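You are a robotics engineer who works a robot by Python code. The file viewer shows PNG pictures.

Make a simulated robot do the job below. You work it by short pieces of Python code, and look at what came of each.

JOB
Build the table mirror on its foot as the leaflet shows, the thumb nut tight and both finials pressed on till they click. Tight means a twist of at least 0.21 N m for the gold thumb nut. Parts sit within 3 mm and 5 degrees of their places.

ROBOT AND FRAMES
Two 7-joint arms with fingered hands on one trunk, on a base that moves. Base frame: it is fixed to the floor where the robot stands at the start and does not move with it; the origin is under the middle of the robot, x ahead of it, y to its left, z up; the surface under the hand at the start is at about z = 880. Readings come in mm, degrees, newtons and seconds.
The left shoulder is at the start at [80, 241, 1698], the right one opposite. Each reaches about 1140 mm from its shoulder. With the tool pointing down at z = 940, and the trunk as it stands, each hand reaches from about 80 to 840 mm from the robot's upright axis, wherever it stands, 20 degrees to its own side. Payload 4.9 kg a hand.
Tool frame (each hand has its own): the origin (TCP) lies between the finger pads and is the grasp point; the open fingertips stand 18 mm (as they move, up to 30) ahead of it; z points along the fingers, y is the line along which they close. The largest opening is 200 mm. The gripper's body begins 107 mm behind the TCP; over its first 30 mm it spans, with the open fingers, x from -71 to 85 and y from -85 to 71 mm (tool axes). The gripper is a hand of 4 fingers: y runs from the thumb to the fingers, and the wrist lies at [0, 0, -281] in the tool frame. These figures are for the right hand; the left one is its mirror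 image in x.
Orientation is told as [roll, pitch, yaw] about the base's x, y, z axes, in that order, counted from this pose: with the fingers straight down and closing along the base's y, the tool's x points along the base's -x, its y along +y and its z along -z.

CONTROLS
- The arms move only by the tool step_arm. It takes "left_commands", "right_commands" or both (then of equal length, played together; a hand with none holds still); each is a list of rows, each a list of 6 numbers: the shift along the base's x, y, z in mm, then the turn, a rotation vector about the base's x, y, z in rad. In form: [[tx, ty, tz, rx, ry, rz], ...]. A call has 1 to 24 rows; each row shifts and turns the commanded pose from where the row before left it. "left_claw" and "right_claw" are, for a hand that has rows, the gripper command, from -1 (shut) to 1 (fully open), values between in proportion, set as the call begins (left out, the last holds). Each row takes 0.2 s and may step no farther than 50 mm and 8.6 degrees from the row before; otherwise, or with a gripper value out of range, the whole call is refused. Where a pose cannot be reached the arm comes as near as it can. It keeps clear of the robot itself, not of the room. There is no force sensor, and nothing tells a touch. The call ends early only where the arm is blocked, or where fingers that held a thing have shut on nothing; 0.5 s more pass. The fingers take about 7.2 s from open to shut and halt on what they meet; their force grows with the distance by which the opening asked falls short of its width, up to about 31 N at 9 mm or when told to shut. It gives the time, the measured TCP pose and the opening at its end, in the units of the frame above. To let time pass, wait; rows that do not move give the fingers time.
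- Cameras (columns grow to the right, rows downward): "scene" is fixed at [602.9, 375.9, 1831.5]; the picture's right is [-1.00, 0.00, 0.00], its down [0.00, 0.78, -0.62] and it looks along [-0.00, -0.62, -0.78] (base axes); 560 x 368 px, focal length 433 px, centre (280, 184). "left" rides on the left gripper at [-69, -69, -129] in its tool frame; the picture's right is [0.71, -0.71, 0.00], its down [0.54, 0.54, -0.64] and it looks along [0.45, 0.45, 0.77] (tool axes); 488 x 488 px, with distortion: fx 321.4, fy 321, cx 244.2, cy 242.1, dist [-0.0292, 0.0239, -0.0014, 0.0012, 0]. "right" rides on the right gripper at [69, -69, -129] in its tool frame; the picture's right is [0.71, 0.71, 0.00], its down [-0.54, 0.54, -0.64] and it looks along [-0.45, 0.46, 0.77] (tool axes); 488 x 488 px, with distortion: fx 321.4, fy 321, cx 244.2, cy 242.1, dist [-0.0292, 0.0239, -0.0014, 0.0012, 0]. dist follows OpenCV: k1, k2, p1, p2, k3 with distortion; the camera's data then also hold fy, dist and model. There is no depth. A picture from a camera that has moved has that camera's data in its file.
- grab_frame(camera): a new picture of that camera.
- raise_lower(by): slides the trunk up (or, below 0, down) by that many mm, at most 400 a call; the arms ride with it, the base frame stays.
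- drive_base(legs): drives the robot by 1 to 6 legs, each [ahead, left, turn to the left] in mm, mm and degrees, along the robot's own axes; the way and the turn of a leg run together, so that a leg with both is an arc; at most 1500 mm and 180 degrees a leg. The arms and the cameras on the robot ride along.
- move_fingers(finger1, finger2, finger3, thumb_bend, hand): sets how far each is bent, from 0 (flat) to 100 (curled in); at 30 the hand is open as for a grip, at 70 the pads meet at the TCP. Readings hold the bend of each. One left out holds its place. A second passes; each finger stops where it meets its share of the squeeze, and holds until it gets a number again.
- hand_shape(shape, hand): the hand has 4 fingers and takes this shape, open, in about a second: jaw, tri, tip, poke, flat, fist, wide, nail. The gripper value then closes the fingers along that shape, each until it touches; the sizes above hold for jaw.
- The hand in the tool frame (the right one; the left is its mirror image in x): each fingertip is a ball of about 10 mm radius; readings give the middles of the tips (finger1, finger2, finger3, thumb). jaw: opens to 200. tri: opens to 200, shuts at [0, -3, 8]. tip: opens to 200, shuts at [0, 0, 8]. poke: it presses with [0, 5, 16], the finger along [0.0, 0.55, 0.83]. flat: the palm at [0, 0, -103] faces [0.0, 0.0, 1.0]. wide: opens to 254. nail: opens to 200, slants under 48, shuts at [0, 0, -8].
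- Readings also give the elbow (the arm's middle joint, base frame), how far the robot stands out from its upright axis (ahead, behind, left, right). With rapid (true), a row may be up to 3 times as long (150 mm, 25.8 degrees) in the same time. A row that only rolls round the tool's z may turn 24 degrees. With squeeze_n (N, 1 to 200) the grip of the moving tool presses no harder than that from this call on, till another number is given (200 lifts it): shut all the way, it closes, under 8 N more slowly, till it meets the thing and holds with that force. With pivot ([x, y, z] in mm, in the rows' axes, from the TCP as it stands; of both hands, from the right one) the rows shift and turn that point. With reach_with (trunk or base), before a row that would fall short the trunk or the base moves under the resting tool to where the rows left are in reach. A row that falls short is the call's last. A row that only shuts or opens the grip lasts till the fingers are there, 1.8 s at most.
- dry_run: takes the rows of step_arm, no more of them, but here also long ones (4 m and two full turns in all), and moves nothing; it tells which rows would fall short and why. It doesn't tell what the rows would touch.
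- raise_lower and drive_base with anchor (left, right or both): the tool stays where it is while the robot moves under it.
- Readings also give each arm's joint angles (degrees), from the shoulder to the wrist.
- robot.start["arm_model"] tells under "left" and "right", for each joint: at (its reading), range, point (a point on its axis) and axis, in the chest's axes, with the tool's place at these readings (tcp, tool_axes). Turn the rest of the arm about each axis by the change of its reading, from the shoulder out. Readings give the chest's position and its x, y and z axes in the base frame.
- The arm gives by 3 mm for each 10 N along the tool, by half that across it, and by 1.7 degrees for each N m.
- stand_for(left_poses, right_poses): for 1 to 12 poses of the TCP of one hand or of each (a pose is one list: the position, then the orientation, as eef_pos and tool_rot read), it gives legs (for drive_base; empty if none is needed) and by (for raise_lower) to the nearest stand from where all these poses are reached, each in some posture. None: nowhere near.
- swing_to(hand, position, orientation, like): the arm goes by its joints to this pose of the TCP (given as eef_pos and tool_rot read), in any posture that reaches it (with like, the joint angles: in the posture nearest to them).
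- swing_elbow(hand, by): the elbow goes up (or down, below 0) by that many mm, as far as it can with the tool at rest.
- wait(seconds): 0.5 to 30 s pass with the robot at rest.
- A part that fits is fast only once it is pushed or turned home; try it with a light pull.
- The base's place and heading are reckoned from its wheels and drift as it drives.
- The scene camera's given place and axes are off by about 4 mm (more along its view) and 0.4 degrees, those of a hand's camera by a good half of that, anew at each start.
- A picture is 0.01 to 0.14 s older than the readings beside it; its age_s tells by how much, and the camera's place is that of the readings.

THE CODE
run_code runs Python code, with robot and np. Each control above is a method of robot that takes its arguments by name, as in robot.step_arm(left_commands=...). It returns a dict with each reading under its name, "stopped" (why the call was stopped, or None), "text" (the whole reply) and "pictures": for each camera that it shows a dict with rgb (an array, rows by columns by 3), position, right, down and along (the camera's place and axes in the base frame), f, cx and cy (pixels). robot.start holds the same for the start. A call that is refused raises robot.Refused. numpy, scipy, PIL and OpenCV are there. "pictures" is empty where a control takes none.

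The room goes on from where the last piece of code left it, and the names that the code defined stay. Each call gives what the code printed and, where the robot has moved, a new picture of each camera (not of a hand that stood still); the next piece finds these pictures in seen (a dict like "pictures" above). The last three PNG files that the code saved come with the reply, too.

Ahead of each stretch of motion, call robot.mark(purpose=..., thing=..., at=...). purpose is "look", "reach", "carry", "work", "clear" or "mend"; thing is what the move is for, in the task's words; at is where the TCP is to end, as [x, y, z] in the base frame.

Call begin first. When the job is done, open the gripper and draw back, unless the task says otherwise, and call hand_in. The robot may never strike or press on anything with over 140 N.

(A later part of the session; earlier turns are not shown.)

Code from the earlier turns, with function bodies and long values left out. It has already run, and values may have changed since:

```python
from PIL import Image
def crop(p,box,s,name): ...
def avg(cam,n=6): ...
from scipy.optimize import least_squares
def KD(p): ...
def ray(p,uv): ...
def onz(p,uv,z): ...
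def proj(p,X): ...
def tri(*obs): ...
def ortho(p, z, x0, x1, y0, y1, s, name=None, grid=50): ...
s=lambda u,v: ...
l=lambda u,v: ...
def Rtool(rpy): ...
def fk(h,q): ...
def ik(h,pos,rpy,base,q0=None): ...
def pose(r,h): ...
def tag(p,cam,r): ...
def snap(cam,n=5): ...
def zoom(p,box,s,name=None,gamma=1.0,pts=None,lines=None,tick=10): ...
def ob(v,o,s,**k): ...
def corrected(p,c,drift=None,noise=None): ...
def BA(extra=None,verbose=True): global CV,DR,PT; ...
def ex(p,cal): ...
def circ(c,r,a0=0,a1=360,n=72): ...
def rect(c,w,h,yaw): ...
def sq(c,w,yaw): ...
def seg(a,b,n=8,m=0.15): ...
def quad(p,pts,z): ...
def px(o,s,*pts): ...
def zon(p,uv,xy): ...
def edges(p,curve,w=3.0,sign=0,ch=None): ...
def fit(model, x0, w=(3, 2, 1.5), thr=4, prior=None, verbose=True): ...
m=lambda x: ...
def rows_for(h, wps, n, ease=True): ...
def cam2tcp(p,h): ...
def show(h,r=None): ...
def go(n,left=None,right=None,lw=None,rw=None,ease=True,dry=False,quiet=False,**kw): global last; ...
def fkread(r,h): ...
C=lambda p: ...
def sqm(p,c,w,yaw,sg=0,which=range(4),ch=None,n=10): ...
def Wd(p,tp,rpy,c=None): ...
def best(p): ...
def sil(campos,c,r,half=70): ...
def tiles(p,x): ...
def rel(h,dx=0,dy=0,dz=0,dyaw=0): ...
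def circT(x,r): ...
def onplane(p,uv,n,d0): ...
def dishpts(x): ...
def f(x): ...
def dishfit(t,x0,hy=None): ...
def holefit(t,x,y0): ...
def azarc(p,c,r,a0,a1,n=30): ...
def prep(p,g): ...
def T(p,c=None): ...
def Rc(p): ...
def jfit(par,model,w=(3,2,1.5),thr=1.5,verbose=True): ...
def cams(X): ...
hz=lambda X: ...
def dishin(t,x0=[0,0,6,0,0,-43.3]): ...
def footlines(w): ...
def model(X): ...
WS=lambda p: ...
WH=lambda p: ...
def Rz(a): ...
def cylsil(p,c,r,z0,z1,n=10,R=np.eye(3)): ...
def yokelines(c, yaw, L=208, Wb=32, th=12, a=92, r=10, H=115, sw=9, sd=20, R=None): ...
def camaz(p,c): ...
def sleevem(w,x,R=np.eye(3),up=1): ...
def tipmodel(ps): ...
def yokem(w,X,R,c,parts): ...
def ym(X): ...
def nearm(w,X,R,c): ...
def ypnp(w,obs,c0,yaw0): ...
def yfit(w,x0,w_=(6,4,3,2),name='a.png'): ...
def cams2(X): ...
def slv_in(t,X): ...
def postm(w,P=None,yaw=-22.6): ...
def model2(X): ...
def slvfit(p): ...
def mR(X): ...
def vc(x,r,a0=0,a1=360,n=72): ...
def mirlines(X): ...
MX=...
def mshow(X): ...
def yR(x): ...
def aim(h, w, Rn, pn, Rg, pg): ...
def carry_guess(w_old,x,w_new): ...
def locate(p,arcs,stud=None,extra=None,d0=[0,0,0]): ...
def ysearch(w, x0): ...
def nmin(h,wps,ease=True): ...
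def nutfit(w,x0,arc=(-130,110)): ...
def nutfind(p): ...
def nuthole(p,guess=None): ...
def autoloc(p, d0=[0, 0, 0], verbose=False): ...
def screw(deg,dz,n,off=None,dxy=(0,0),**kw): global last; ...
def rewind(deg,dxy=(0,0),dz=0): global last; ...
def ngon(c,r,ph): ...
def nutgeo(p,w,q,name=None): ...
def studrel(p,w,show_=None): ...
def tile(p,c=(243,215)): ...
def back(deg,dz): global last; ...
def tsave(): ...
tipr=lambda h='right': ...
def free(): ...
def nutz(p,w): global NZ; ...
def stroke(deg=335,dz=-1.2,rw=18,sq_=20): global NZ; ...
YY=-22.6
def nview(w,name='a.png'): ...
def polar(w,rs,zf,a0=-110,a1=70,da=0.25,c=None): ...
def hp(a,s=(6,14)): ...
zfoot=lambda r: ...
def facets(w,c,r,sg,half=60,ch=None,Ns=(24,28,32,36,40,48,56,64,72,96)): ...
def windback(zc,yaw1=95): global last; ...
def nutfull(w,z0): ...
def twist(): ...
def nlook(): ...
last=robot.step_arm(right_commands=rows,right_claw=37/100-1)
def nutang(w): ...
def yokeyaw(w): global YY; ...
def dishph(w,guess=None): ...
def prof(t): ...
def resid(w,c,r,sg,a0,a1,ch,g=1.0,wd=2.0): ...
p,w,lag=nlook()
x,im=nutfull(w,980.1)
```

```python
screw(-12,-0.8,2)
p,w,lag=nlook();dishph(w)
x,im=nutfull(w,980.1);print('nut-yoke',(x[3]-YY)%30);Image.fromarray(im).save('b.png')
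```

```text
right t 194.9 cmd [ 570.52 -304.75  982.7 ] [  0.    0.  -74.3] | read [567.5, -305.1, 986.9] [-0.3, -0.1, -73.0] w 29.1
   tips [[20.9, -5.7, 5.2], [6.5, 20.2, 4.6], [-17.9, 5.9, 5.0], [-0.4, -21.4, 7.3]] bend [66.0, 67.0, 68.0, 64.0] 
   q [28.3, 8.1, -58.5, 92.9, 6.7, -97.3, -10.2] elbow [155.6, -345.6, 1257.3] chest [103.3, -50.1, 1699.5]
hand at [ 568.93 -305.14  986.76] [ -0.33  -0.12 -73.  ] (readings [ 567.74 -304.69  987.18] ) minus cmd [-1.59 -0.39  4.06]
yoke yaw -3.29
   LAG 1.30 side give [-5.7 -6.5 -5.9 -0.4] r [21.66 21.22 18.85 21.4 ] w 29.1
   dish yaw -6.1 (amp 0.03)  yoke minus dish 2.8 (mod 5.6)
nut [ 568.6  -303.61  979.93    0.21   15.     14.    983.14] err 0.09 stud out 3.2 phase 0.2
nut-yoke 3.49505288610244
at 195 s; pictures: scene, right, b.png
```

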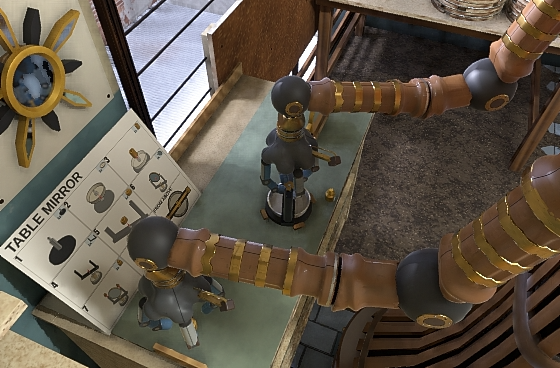

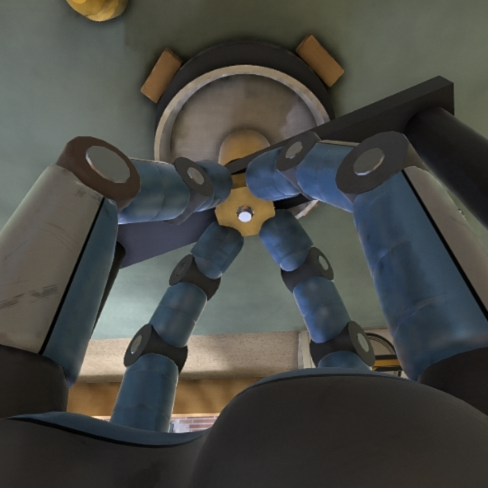

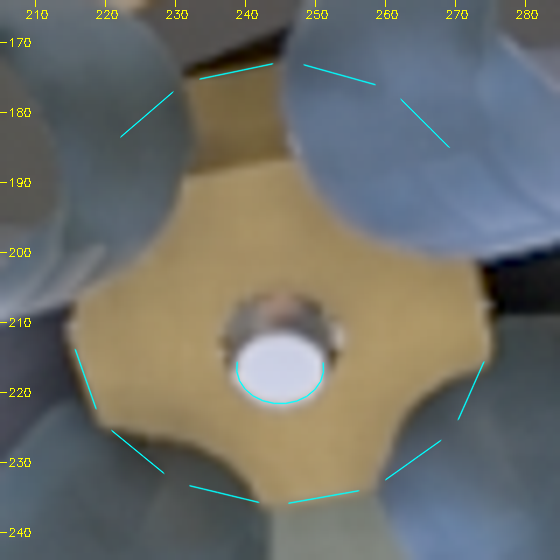

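```python
robot.mark(purpose='clear',thing='thumb nut',at=[569.5,-304.4,1120])
go(2,right=[[569.8,-304.4,990,-74.3]],rw=49,quiet=True)
if not free(): go(1,right=[],rw=49,quiet=True)
if free():
    go(7,right=[[569.8,-304.4,1030,-70],[569.8,-304.4,1122,-70]])
    p=snap('right',5);w=autoloc(p);yokeyaw(w);dishph(w);RA=p;WA=w
    x,im=nutfull(w,980.1);print('nut-yoke',(x[3]-YY)%30)
    Image.fromarray(p['rgb'].astype(np.uint8)).resize((976,976),Image.BICUBIC).save('a.png')
```

```text
tips [33.4  33.21 33.81 33.7 ] free True
tips [33.4  33.21 33.81 33.7 ] free True
right t 198.4 cmd [ 569.8 -304.4 1122. ] [  0.   0. -70.] | read [566.8, -302.6, 1123.2] [-0.1, -0.2, -69.9] w 48.5
   tips [[33.4, 0.0, 7.7], [0.3, 33.5, 8.1], [-33.8, 0.6, 7.4], [-0.4, -33.7, 7.6]] bend [60.0, 60.0, 60.0, 61.0] 
   q [26.8, 12.9, -58.2, 108.7, 11.8, -115.2, -8.5] elbow [179.4, -371.6, 1268.3] chest [105.4, -49.9, 1698.1]
hand at [ 567.46 -303.98 1123.55] [ -0.18  -0.21 -69.86] (readings [ 566.5  -302.97 1123.18] ) minus cmd [-2.34  0.42  1.55]
yoke yaw -3.09
   dish yaw -0.3 (amp 0.03)  yoke minus dish -2.8 (mod 5.6)
nut [ 568.64 -303.6   979.82    0.71   15.     14.    982.73] err 0.12 stud out 2.91 phase 0.7
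nut-yoke 3.8008343309179207
at 198 s; pictures: scene, right, a.png
```

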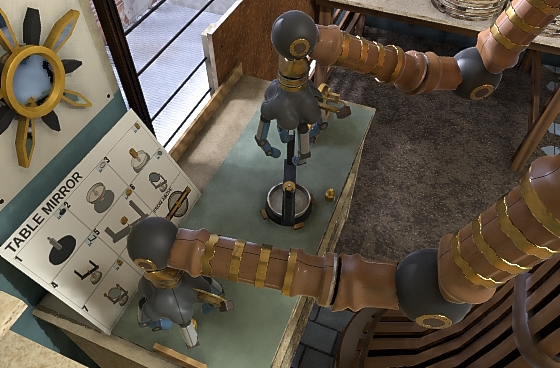

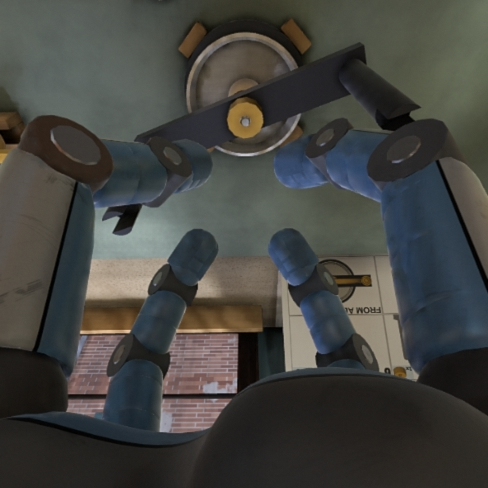

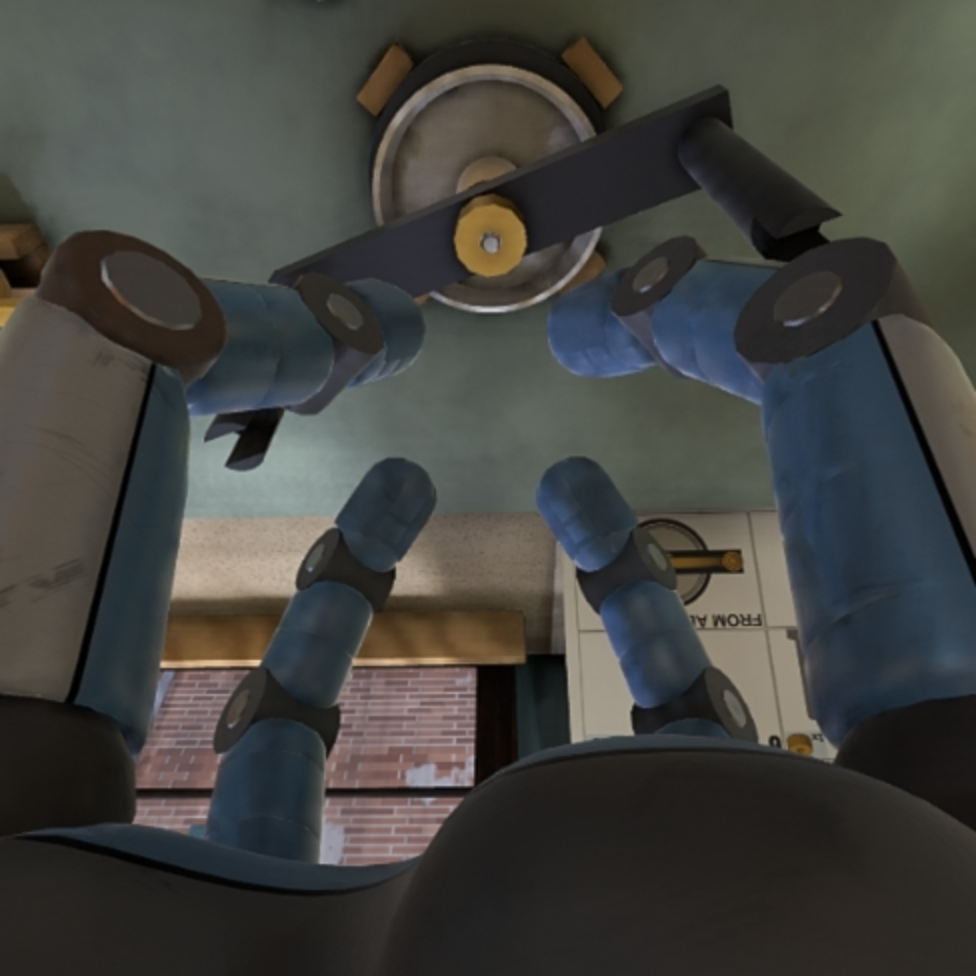

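```python
robot.mark(purpose='reach',thing='mirror',at=[470.5,-612.5,1030])
go(18,right=[[471.5,-612.5,1092,-114]],dry=True)
last=robot.hand_shape(shape='tip',hand='right');print(last['right_fingertips'],last['right_width'],last['right_eef_pos'])
go(18,right=[[471.5,-612.5,1092,-114]],rw=56)
p=snap('right',5);M1=p;w=WH(p)
zoom(w,(0,0,488,488),2,'a.png',0.8,lines=[proj(w,l) for l in mirlines(MX)],tick=50)
```

```text
every row is in reach
right fingertips at the last pose, as now bent (base frame): [[483.0, -580.0, 1084.0], [500.0, -625.0, 1084.0], [456.0, -643.0, 1084.0], [438.0, -598.0, 1084.0]]
[[143.1, 0.1, -11.2], [0.0, 107.4, 9.5], [-142.8, 0.4, -10.3], [0.5, -108.1, 9.3]] 191.2 [567.0, -302.8, 1123.0]
right t 204.0 cmd [ 471.5 -612.5 1092. ] [   0.    0. -114.] | read [469.9, -611.2, 1091.7] [-0.3, -0.1, -113.7] w 56.1
   tips [[146.6, 0.1, -13.5], [0.0, 38.2, 8.4], [-145.3, -0.1, -12.6], [-0.2, -38.2, 8.0]] bend [0.0, 59.0, 0.0, 58.0] 
   q [49.7, 9.4, -40.1, 104.2, 6.3, -111.4, -8.1] elbow [131.8, -393.3, 1262.8] chest [104.9, -51.4, 1696.4]
at 204 s; pictures: scene, right, a.png
```

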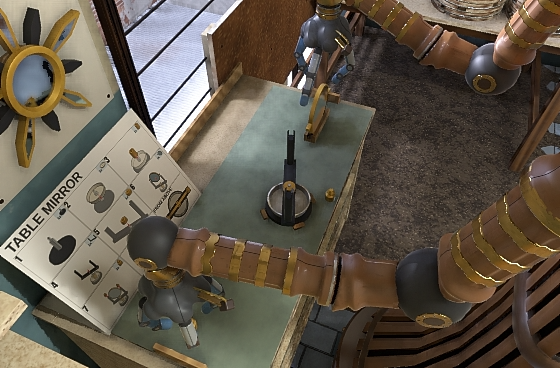

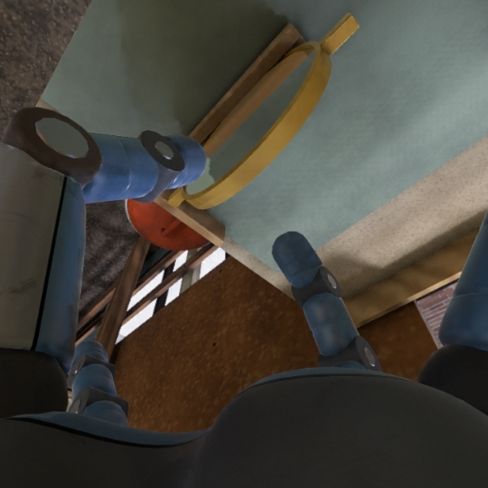

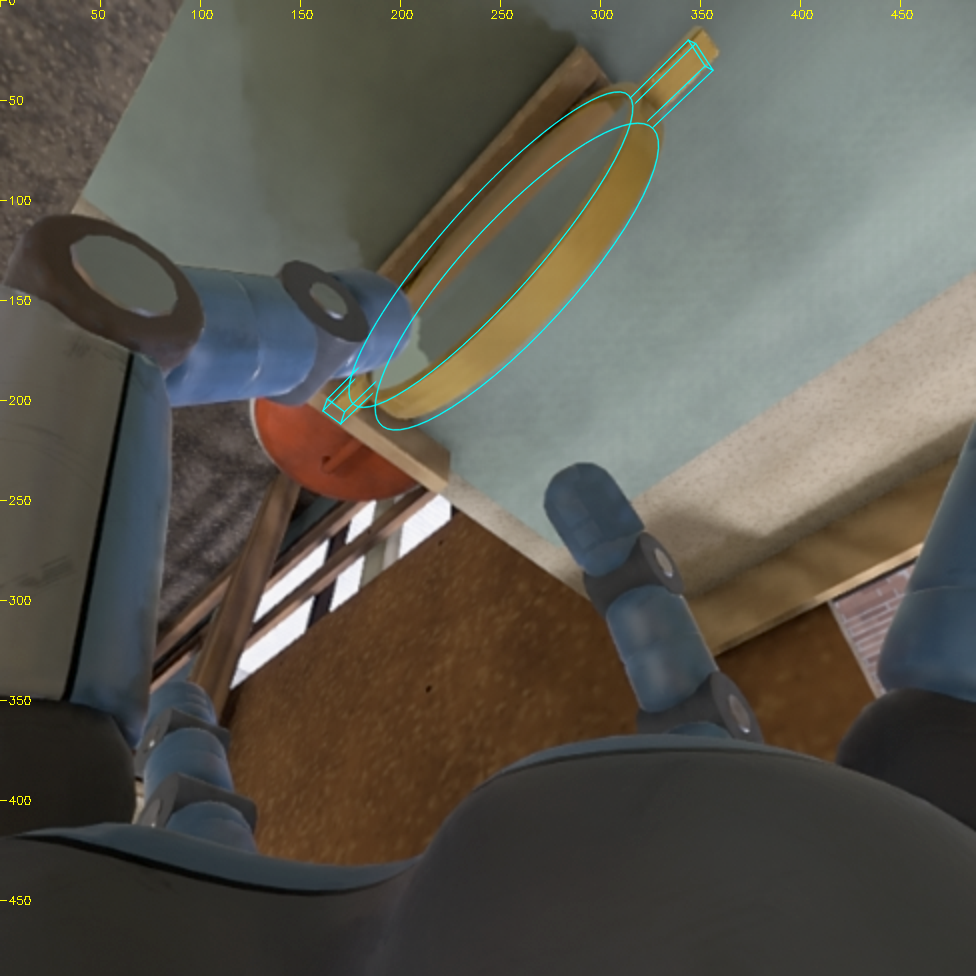

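```python
zoom(w,(150,0,380,230),5,'a.png',0.8)
ps=snap('scene',8);S1=ps;ws=WS(ps)
zoom(ws,(285,70,350,150),12,'b.png',0.8)
```

```text
at 204 s; pictures: a.png, b.png
```

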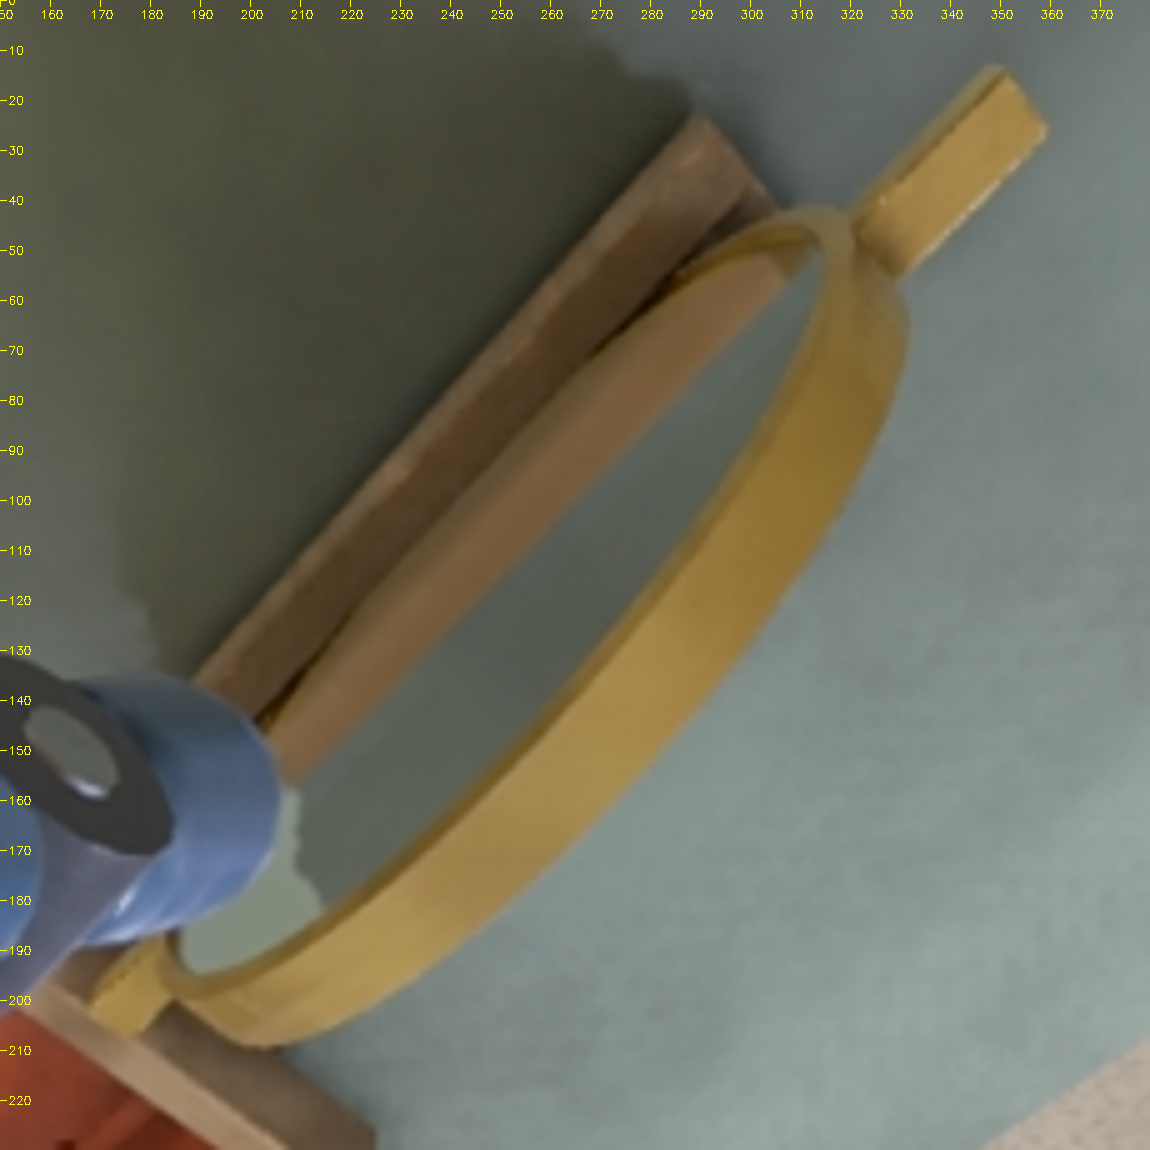

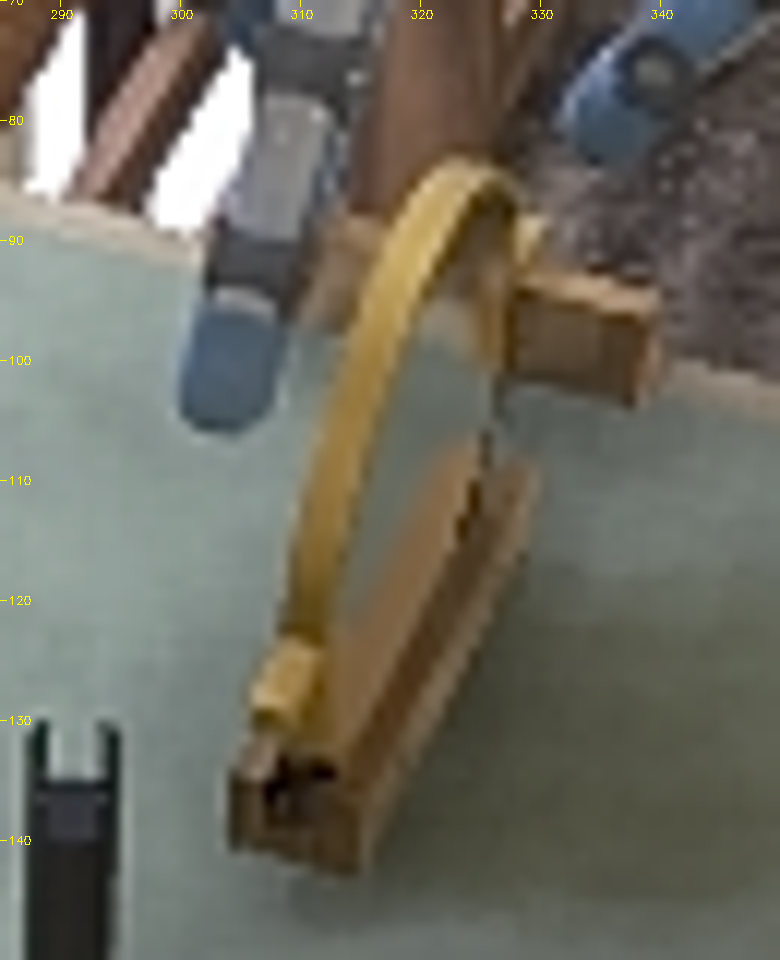

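```python
def mcurves(X,w,full=True,sc=False):
    R=mR(X);h=X['th']/2;p=X['sp']/2;r=X['r'];lp=X['lp'];Tm=lambda l:np.asarray(l,float)@R.T+X['c'];ch=[1,0,-1]
    if sc: return [(w,Tm(vc(h,r,25,95,30)),0,ch),(w,Tm(vc(-h,X['rg'],25,100,30)),0,ch),(w,Tm(vc(h,r,100,135,10)),0,[0,1,0])]
    M=[(w,Tm(vc(h,r,12,165,70)),0,ch),(w,Tm(vc(-h,X['rg'],5,160,70)),0,ch),(w,Tm(vc(-h,r,-18,-6,6)),0,ch)]
    M+=[(w,Tm(seg([p,r+3,p],[p,lp-1,p],14)),0,ch),(w,Tm(seg([-p,r+3,-p],[-p,lp-1,-p],14)),0,ch),(w,Tm(seg([-p,lp,p],[p,lp,p],8)),0,ch)]
    M+=[(w,Tm(seg([p,-r-8,p],[p,-lp+1,p],8)),0,[1,1,-1]),(w,Tm(seg([-p,-lp,p],[p,-lp,p],6)),0,ch),(w,Tm(seg([-p,-r-8,-p],[-p,-lp+1,-p],8)),0,[1,1,-1])]
    return M
w=WH(M1);ws=WS(S1)
pts=[([-1,1,1],(351.3,14.5)),([1,1,1],(359.5,26)),([-1,1,-1],(348,12.5)),([-1,-1,1],(168.5,202)),([1,-1,1],(176,208))]
o1=np.array([(331.8,66),(327,82),(300,124),(270,163),(240,190),(220,205),(203,209.5),(192,206)]);o2=np.array([(321,50),(315,72),(290,111),(260,147),(230,175),(210,191),(190,199),(182,194),(312,41)])
def unp(x): return dict(c=x[:3],yaw=x[3],t=x[4:6],th=x[6],sp=x[7],r=x[8],lp=x[9],rg=x[8]-4)
def f(x):
    X=unp(x);R=mR(X);Tm=lambda l:np.asarray(l,float)@R.T+X['c'];r=[]
    for s,uv in pts: r+=list(proj(w,Tm(np.array(s)*[X['sp']/2,X['lp'],X['sp']/2]))[0]-uv)
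    for o,h in((o1,1),(o2,-1)):
        c=proj(w,Tm(vc(h*X['th']/2,X['r'],n=3000)));r+=list(np.linalg.norm(c[None]-o[:,None],axis=2).min(1))
    r+=list((proj(ws,Tm([0,X['lp'],X['sp']/2]))[0]-(308.2,129.3))*2)
    return np.r_[r,(x[2]-x[8]-891)/2]
x=least_squares(f,[470,-610,966,-24,0,0,12,10,75,98],diff_step=1e-4).x;print(x,f(x).round(1));X0=unp(x)
par=dict(c=(X0['c'],3),yaw=(X0['yaw'],2),t=(X0['t'],2),th=(X0['th'],2),sp=(X0['sp'],1),r=(X0['r'],3),lp=(X0['lp'],3),rg=(X0['rg'],3))
MX=jfit(par,lambda X:(mcurves(X,w)+mcurves(X,ws,sc=True),[(X['c'][2]-X['r']-891)/2]),w=(2.5,2,1.5))
zoom(w,(150,0,380,230),5,'a.png',0.8,lines=[proj(w,k[1]) for k in mcurves(MX,w)])
zoom(ws,(285,70,350,150),12,'b.png',0.8,lines=[proj(ws,k) for k in mirlines(MX)]);print(best(M1))
```

```text
[ 472.17 -609.02  965.85  -22.7     0.34    0.01   11.14    8.85   75.17   98.35] [ 0.  -0.4 -0.4 -0.1 -0.   0.3 -0.4  0.2 -0.1 -0.1  0.1  0.2  1.8  0.6  0.4  1.7  0.1  1.4  0.3  0.9  0.5  0.3  0.7  0.4  1.6  0.5  0.2 -1.3 -0.8
 -0.2]
n 258 med px 0.11
  c [ 472.52 -609.16  964.95] +- [0.15 0.34 0.96]
  yaw -23.05 +- 0.05
  t [-0.47  0.55] +- [0.16 0.07]
  th 10.88 +- 0.12
  sp 9.54 +- 0.08
  r 75.26 +- 0.31
  lp 98.58 +- 0.39
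  rg 71.7 +- 0.35
(array([ 470.3 , -610.33, 1091.64]), array([  -0.19,   -0.16, -113.66]))
at 204 s; pictures: a.png, b.png
```

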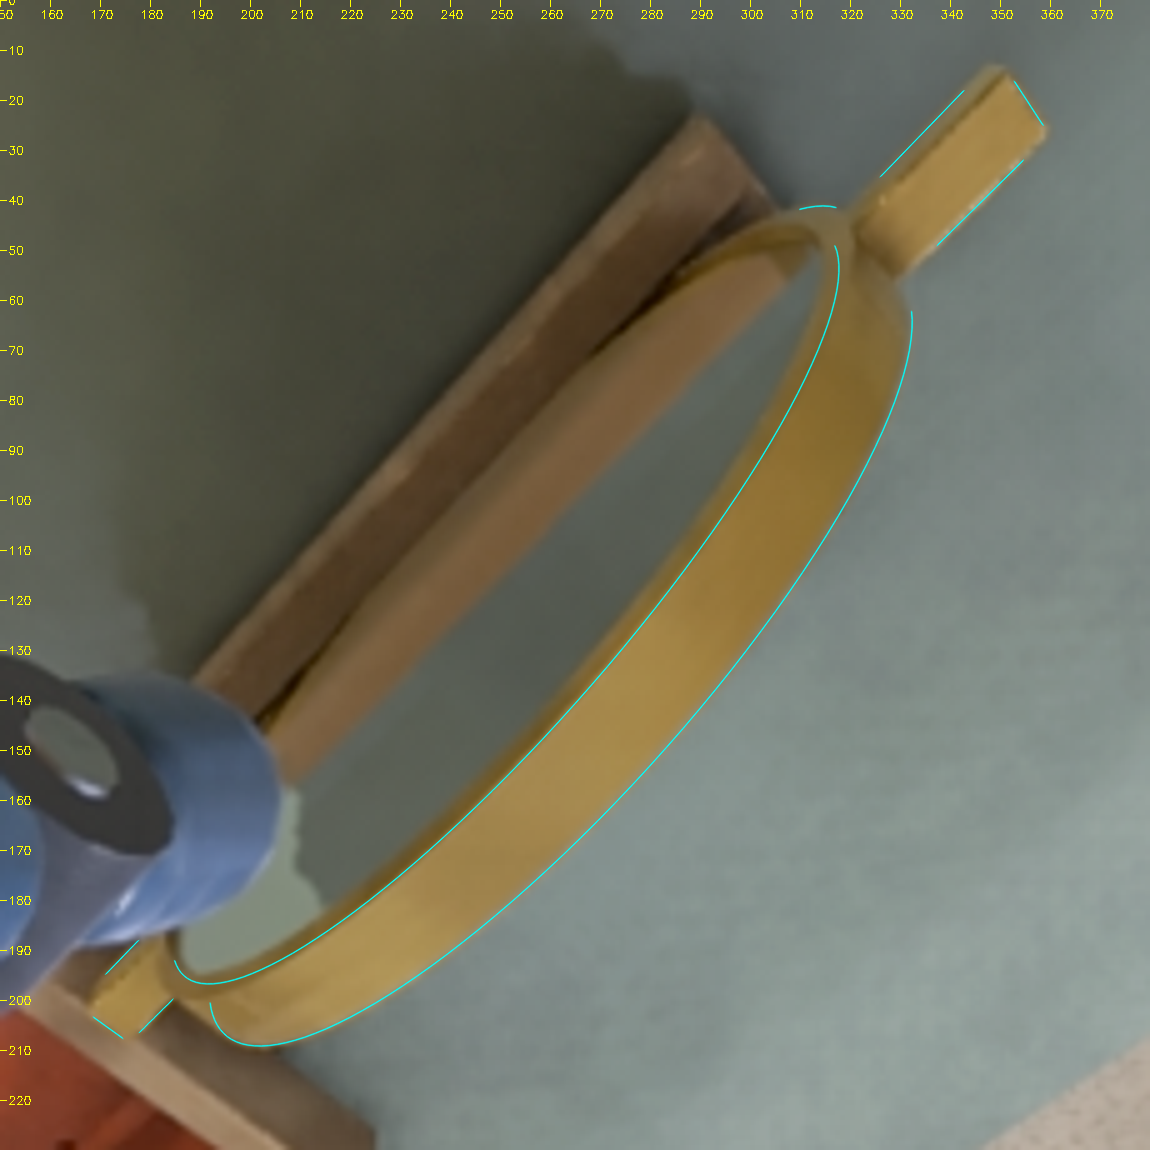

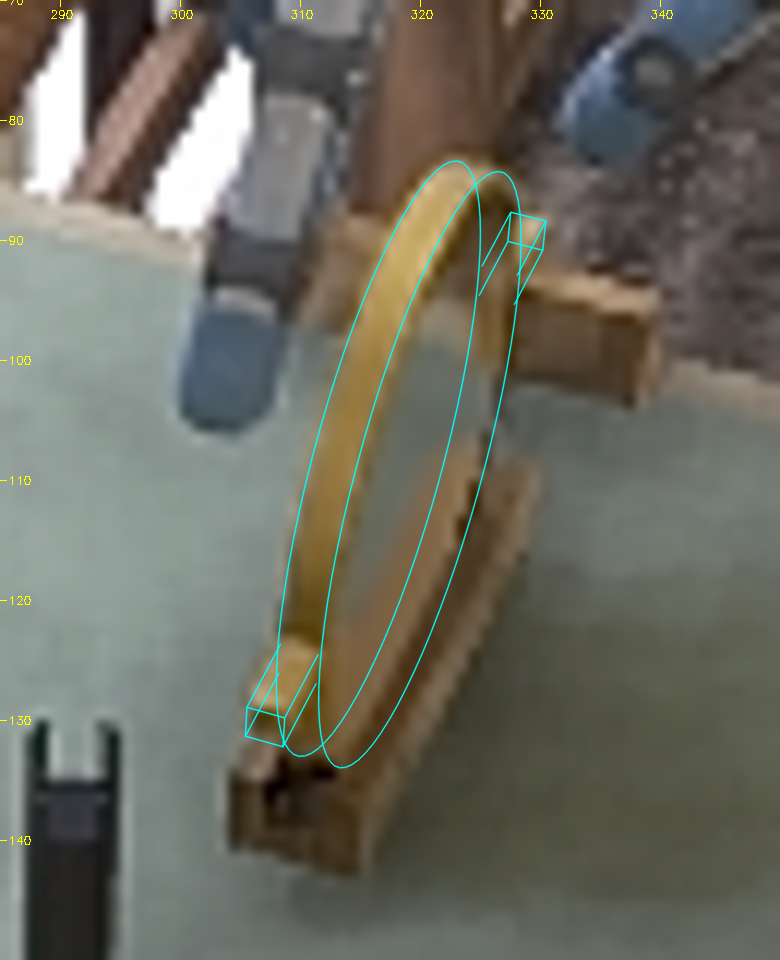

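```python
go(6,right=[[473.8,-611.4,1060,-113.1],[473.8,-611.4,1022,-113.1]],rw=34)
p=snap('right',5);M2=p;w2=WH(p);print(best(p))
zoom(w2,(0,0,488,488),2,'a.png',0.8,lines=[proj(w2,l) for l in mirlines(MX)],tick=50)
```

```text
right t 205.8 cmd [ 473.8 -611.4 1022. ] [   0.     0.  -113.1] | read [471.9, -609.6, 1021.4] [-0.4, -0.1, -112.7] w 35.0
   tips [[145.7, -0.2, -12.5], [-0.4, 25.8, 7.6], [-145.0, -0.4, -12.2], [-0.1, -26.4, 7.8]] bend [0.0, 64.0, 0.0, 63.0] 
   q [49.2, 7.7, -39.6, 96.1, 4.8, -102.2, -10.2] elbow [125.6, -378.1, 1259.5] chest [104.9, -51.2, 1696.4]
(array([ 472.42, -609.44, 1022.49]), array([  -0.37,   -0.13, -112.68]))
at 206 s; pictures: scene, right, a.png
```

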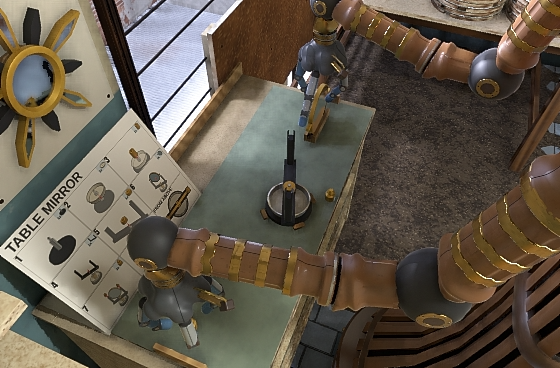

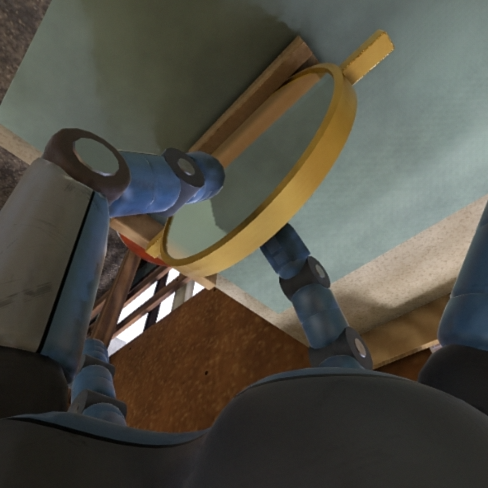

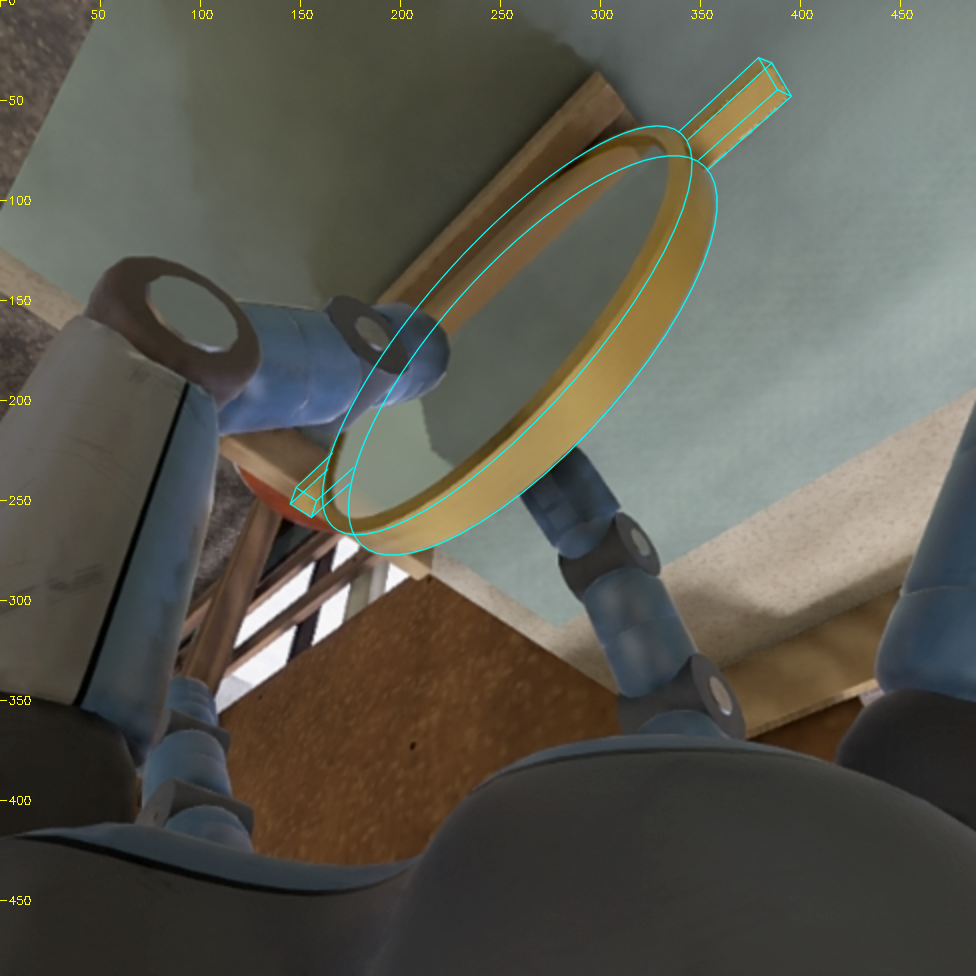

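```python
def mcurves(X,w,sc=False,pins=True):
    R=mR(X);h=X['th']/2;p=X['sp']/2;r=X['r'];lp=X['lp'];Tm=lambda l:np.asarray(l,float)@R.T+X['c'];ch=[1,0,-1]
    M=[(w,Tm(vc(h,r,14,60,24)),0,ch),(w,Tm(vc(h,r,62,135,40)),0,ch),(w,Tm(vc(-X['hg'],X['rg'],5,150,70)),0,ch),(w,Tm(vc(-h,r,-16,-6,6)),0,ch)]
    if pins:
        M+=[(w,Tm(seg([p,r+3,p],[p,lp-1,p],14)),0,ch),(w,Tm(seg([-p,r+3,-p],[-p,lp-1,-p],14)),0,ch),(w,Tm(seg([-p,lp,p],[p,lp,p],8)),0,ch)]
        M+=[(w,Tm(seg([-p,-lp,p],[p,-lp,p],6)),0,[0,1,0]),(w,Tm(seg([-p,-r-8,-p],[-p,-lp+1,-p],8)),0,[1,1,-1])]
    return M
w1=WH(M1);b2=best(M2)
par=dict(c=(MX['c'],3),yaw=(MX['yaw'],2),t=(MX['t'],2),th=(11.5,2),sp=(MX['sp'],1),r=(MX['r'],3),lp=(MX['lp'],3),rg=(70.5,3),hg=(6.5,2),d=([0,0,0],.7),dr=([0,0,0],.1))
MX2=jfit(par,lambda X:(mcurves(X,w1)+mcurves(X,Wd(M2,b2[0]+X['d'],b2[1]+X['dr'])),[(X['c'][2]-X['r']-890)/1.5]),w=(3,2.5,2,1.5))
ww=Wd(M2,b2[0]+MX2['d'],b2[1]+MX2['dr']);print('mirror - tcp',MX2['c']-ww['tp'])
zoom(ww,(130,10,410,290),4,'a.png',0.8,lines=[proj(ww,k[1]) for k in mcurves(MX2,ww)])
```

```text
n 371 med px 0.11
  c [ 472.51 -609.2   964.97] +- [0.15 0.34 0.97]
  yaw -23.03 +- 0.04
  t [-0.45  0.2 ] +- [0.12 0.14]
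  th 11.9 +- 0.42
  sp 9.64 +- 0.06
  r 74.96 +- 0.32
  lp 98.58 +- 0.39
  rg 70.71 +- 0.29
  hg 7.23 +- 0.17
  d [0.31 0.23 0.01] +- [0.11 0.11 0.33]
  dr [-0.04 -0.03  0.01] +- [0.06 0.09 0.05]
mirror - tcp [ -0.22   0.01 -57.53]
at 206 s; pictures: a.png
```

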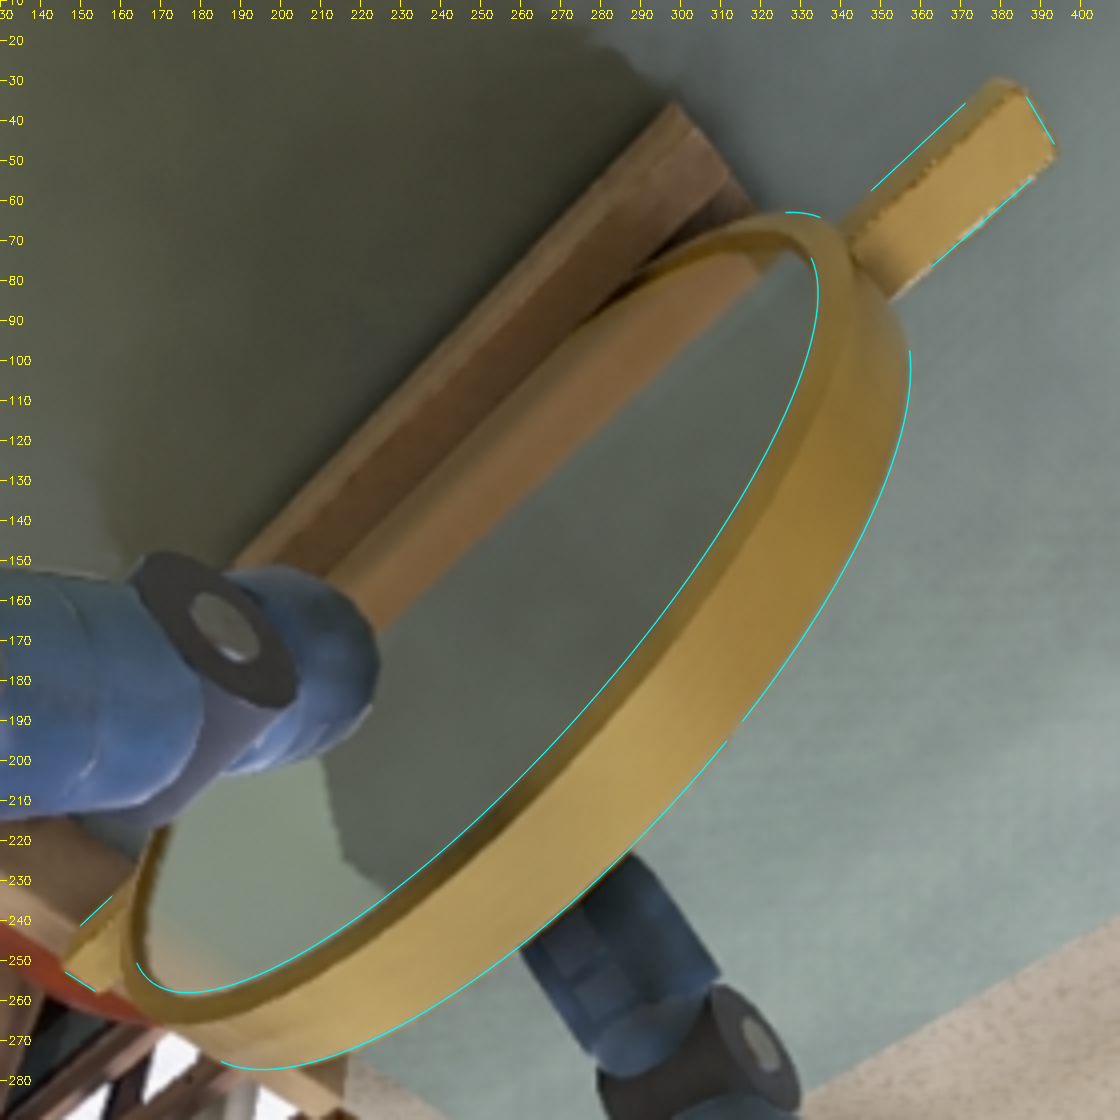

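```python
MX=MX2
go(1,right=[],rw=5,squeeze_n=16)
def mirfit(w,X0,verbose=False,ws=(6,4,2.5,1.5)):
    par=dict(c=(X0['c'],3),yaw=(X0['yaw'],3),t=(X0['t'],3))
    Y=jfit(par,lambda X:(mcurves({**MX,**X},w),[]),w=ws,verbose=verbose);Y={**MX,**Y}
    print('mirror',Y['c'].round(2),'yaw',round(Y['yaw'],2),'t',Y['t'].round(2),'minus tcp',(Y['c']-w['tp']).round(2));return Y
p=snap('right',3);w=WH(p);Y=mirfit(w,MX,True)
zoom(w,(130,10,410,290),4,'a.png',0.8,lines=[proj(w,k[1]) for k in mcurves(Y,w)])
```

```text
right t 208.1 cmd [ 473.8 -611.4 1022. ] [   0.     0.  -113.1] | read [471.9, -609.7, 1020.9] [-0.4, -0.1, -112.7] w 12.1
   tips [[117.6, 0.4, 5.9], [0.7, 14.6, 7.1], [-122.8, 0.7, 3.5], [-0.3, -13.7, 7.3]] bend [25.0, 69.0, 19.0, 68.0] 
   q [49.2, 7.6, -39.6, 96.1, 4.8, -102.2, -10.3] elbow [125.6, -378.1, 1259.5] chest [105.0, -51.5, 1696.4]
n 182 med px 0.11
  c [ 472.34 -609.33  964.97] +- [0.07 0.05 0.13]
  yaw -23.11 +- 0.04
  t [-0.32  0.33] +- [0.09 0.05]
mirror [ 472.34 -609.33  964.97] yaw -23.11 t [-0.32  0.33] minus tcp [ -0.09   0.12 -57.18]
at 208 s; pictures: scene, right, a.png
```

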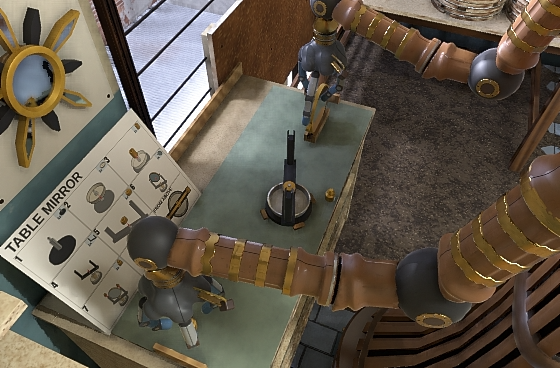

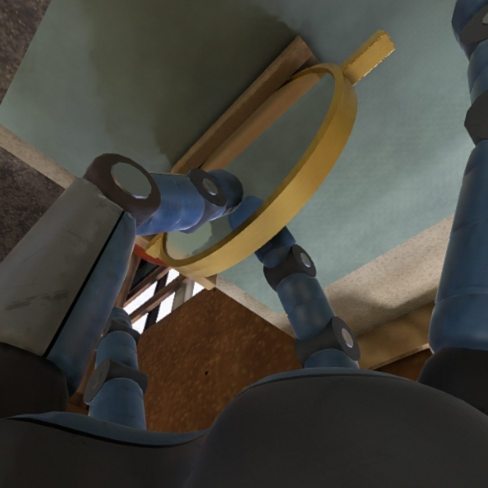

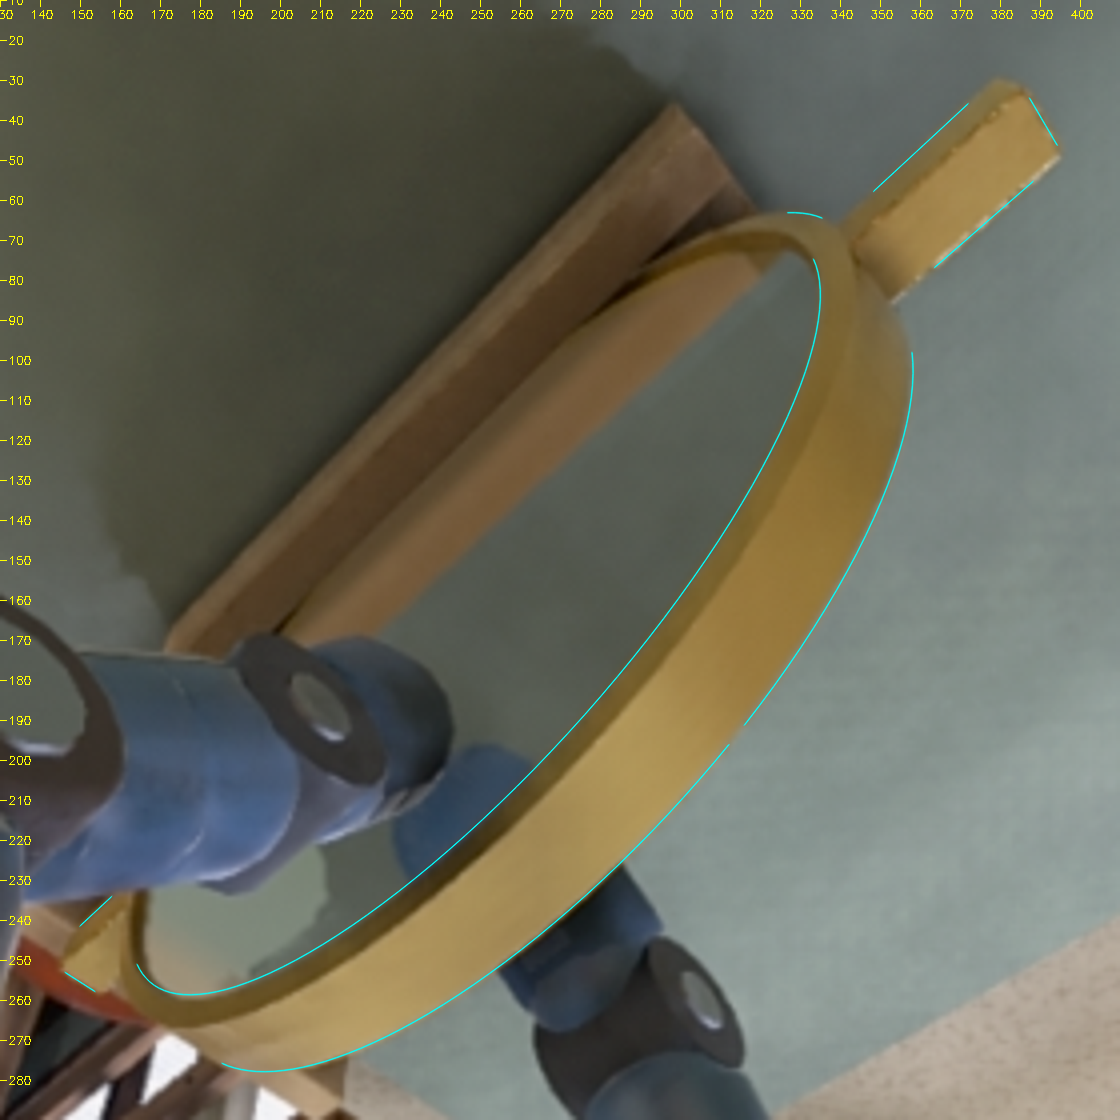

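```python
print(last['text'])
g=robot.grab_frame(camera='right');print(g['text']);print(g.keys())
Image.fromarray(np.hstack([last['pictures']['right']['rgb'],p['rgb'].astype(np.uint8),g['pictures']['right']['rgb']])).save('a.png')
```

```text
t: 208.1
left_eef_pos: [785.7, 25.8, 974.8]
left_tool_rot: [-0.1, -0.3, -158.1]
left_width: 62.1
left_shape: jaw
left_bend: [58.0, 58.0, 58.0, 57.0]
left_fingertips: [[-40.9, -0.4, 8.0], [-0.2, 39.7, 8.7], [40.2, -0.4, 7.6], [-0.5, -39.9, 7.7]]
left_joint angles: [5.4, 9.0, 7.4, 86.1, -1.0, -95.1, -57.0]
left_elbow: [376.1, 107.0, 1261.7]
right_eef_pos: [471.9, -609.7, 1020.9]
right_tool_rot: [-0.4, -0.1, -112.7]
right_width: 12.1
right_shape: tip
right_bend: [25.0, 69.0, 19.0, 68.0]
right_fingertips: [[117.6, 0.4, 5.9], [0.7, 14.6, 7.1], [-122.8, 0.7, 3.5], [-0.3, -13.7, 7.3]]
right_joint angles: [49.2, 7.6, -39.6, 96.1, 4.8, -102.2, -10.3]
right_elbow: [125.6, -378.1, 1259.5]
right joints allow a turn about the tool's z of: [180.0, -230.0]
trunk travel left (down, up): [-716.0, 124.0]
robot x, y, heading: [100.5, -47.2, -24.1]
stands out: [670.0, 300.0, 421.0, 498.0]
chest position: [105.0, -51.5, 1696.4]
chest axes: [[0.9131, -0.4078, -0.0034], [0.4078, 0.9131, 0.0002], [0.003, -0.0016, 1.0]]
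taken
dict_keys(['stopped', 'text', 'taken', 'pictures'])
Traceback (most recent call last):
  File "code100", line 3, in <module>
    Image.fromarray(np.hstack([last['pictures']['right']['rgb'],p['rgb'].astype(np.uint8),g['pictures']['right']['rgb']])).save('a.png')
                               ~~~~~~~~~~~~~~~~^^^^^^^^^
KeyError: 'right'
at 208 s; pictures: none, as the robot has not moved
```

```python
robot.mark(purpose='carry',thing='mirror',at=[568.7,-303.7,1123])
go(4,right=[rel('right',dz=16)])
p=snap('right',3);w=WH(p);Y=mirfit(w,{**Y,'c':w['tp']+[0,0,-57.5]},True)
zoom(w,(130,10,410,290),4,'a.png',0.8,lines=[proj(w,k[1]) for k in mcurves(Y,w)])
```

```text
right t 209.4 cmd [ 473.8 -611.4 1038. ] [   0.     0.  -113.1] | read [471.6, -610.7, 1038.0] [-0.4, -0.1, -112.6] w 12.1
   tips [[116.5, -0.3, 6.5], [0.7, 14.6, 7.1], [-123.9, -1.0, 3.2], [-0.3, -13.7, 7.3]] bend [26.0, 69.0, 18.0, 68.0] 
   q [51.6, 8.3, -42.4, 98.2, 5.6, -104.5, -9.6] elbow [124.9, -386.4, 1259.7] chest [105.2, -51.8, 1696.3]
n 185 med px 0.19
  c [ 471.42 -610.44  981.43] +- [0.1  0.05 0.11]
  yaw -23.23 +- 0.06
  t [-0.83  0.33] +- [0.12 0.08]
mirror [ 471.42 -610.44  981.43] yaw -23.23 t [-0.83  0.33] minus tcp [ -0.51  -0.18 -56.71]
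at 209 s; pictures: scene, right, a.png
```

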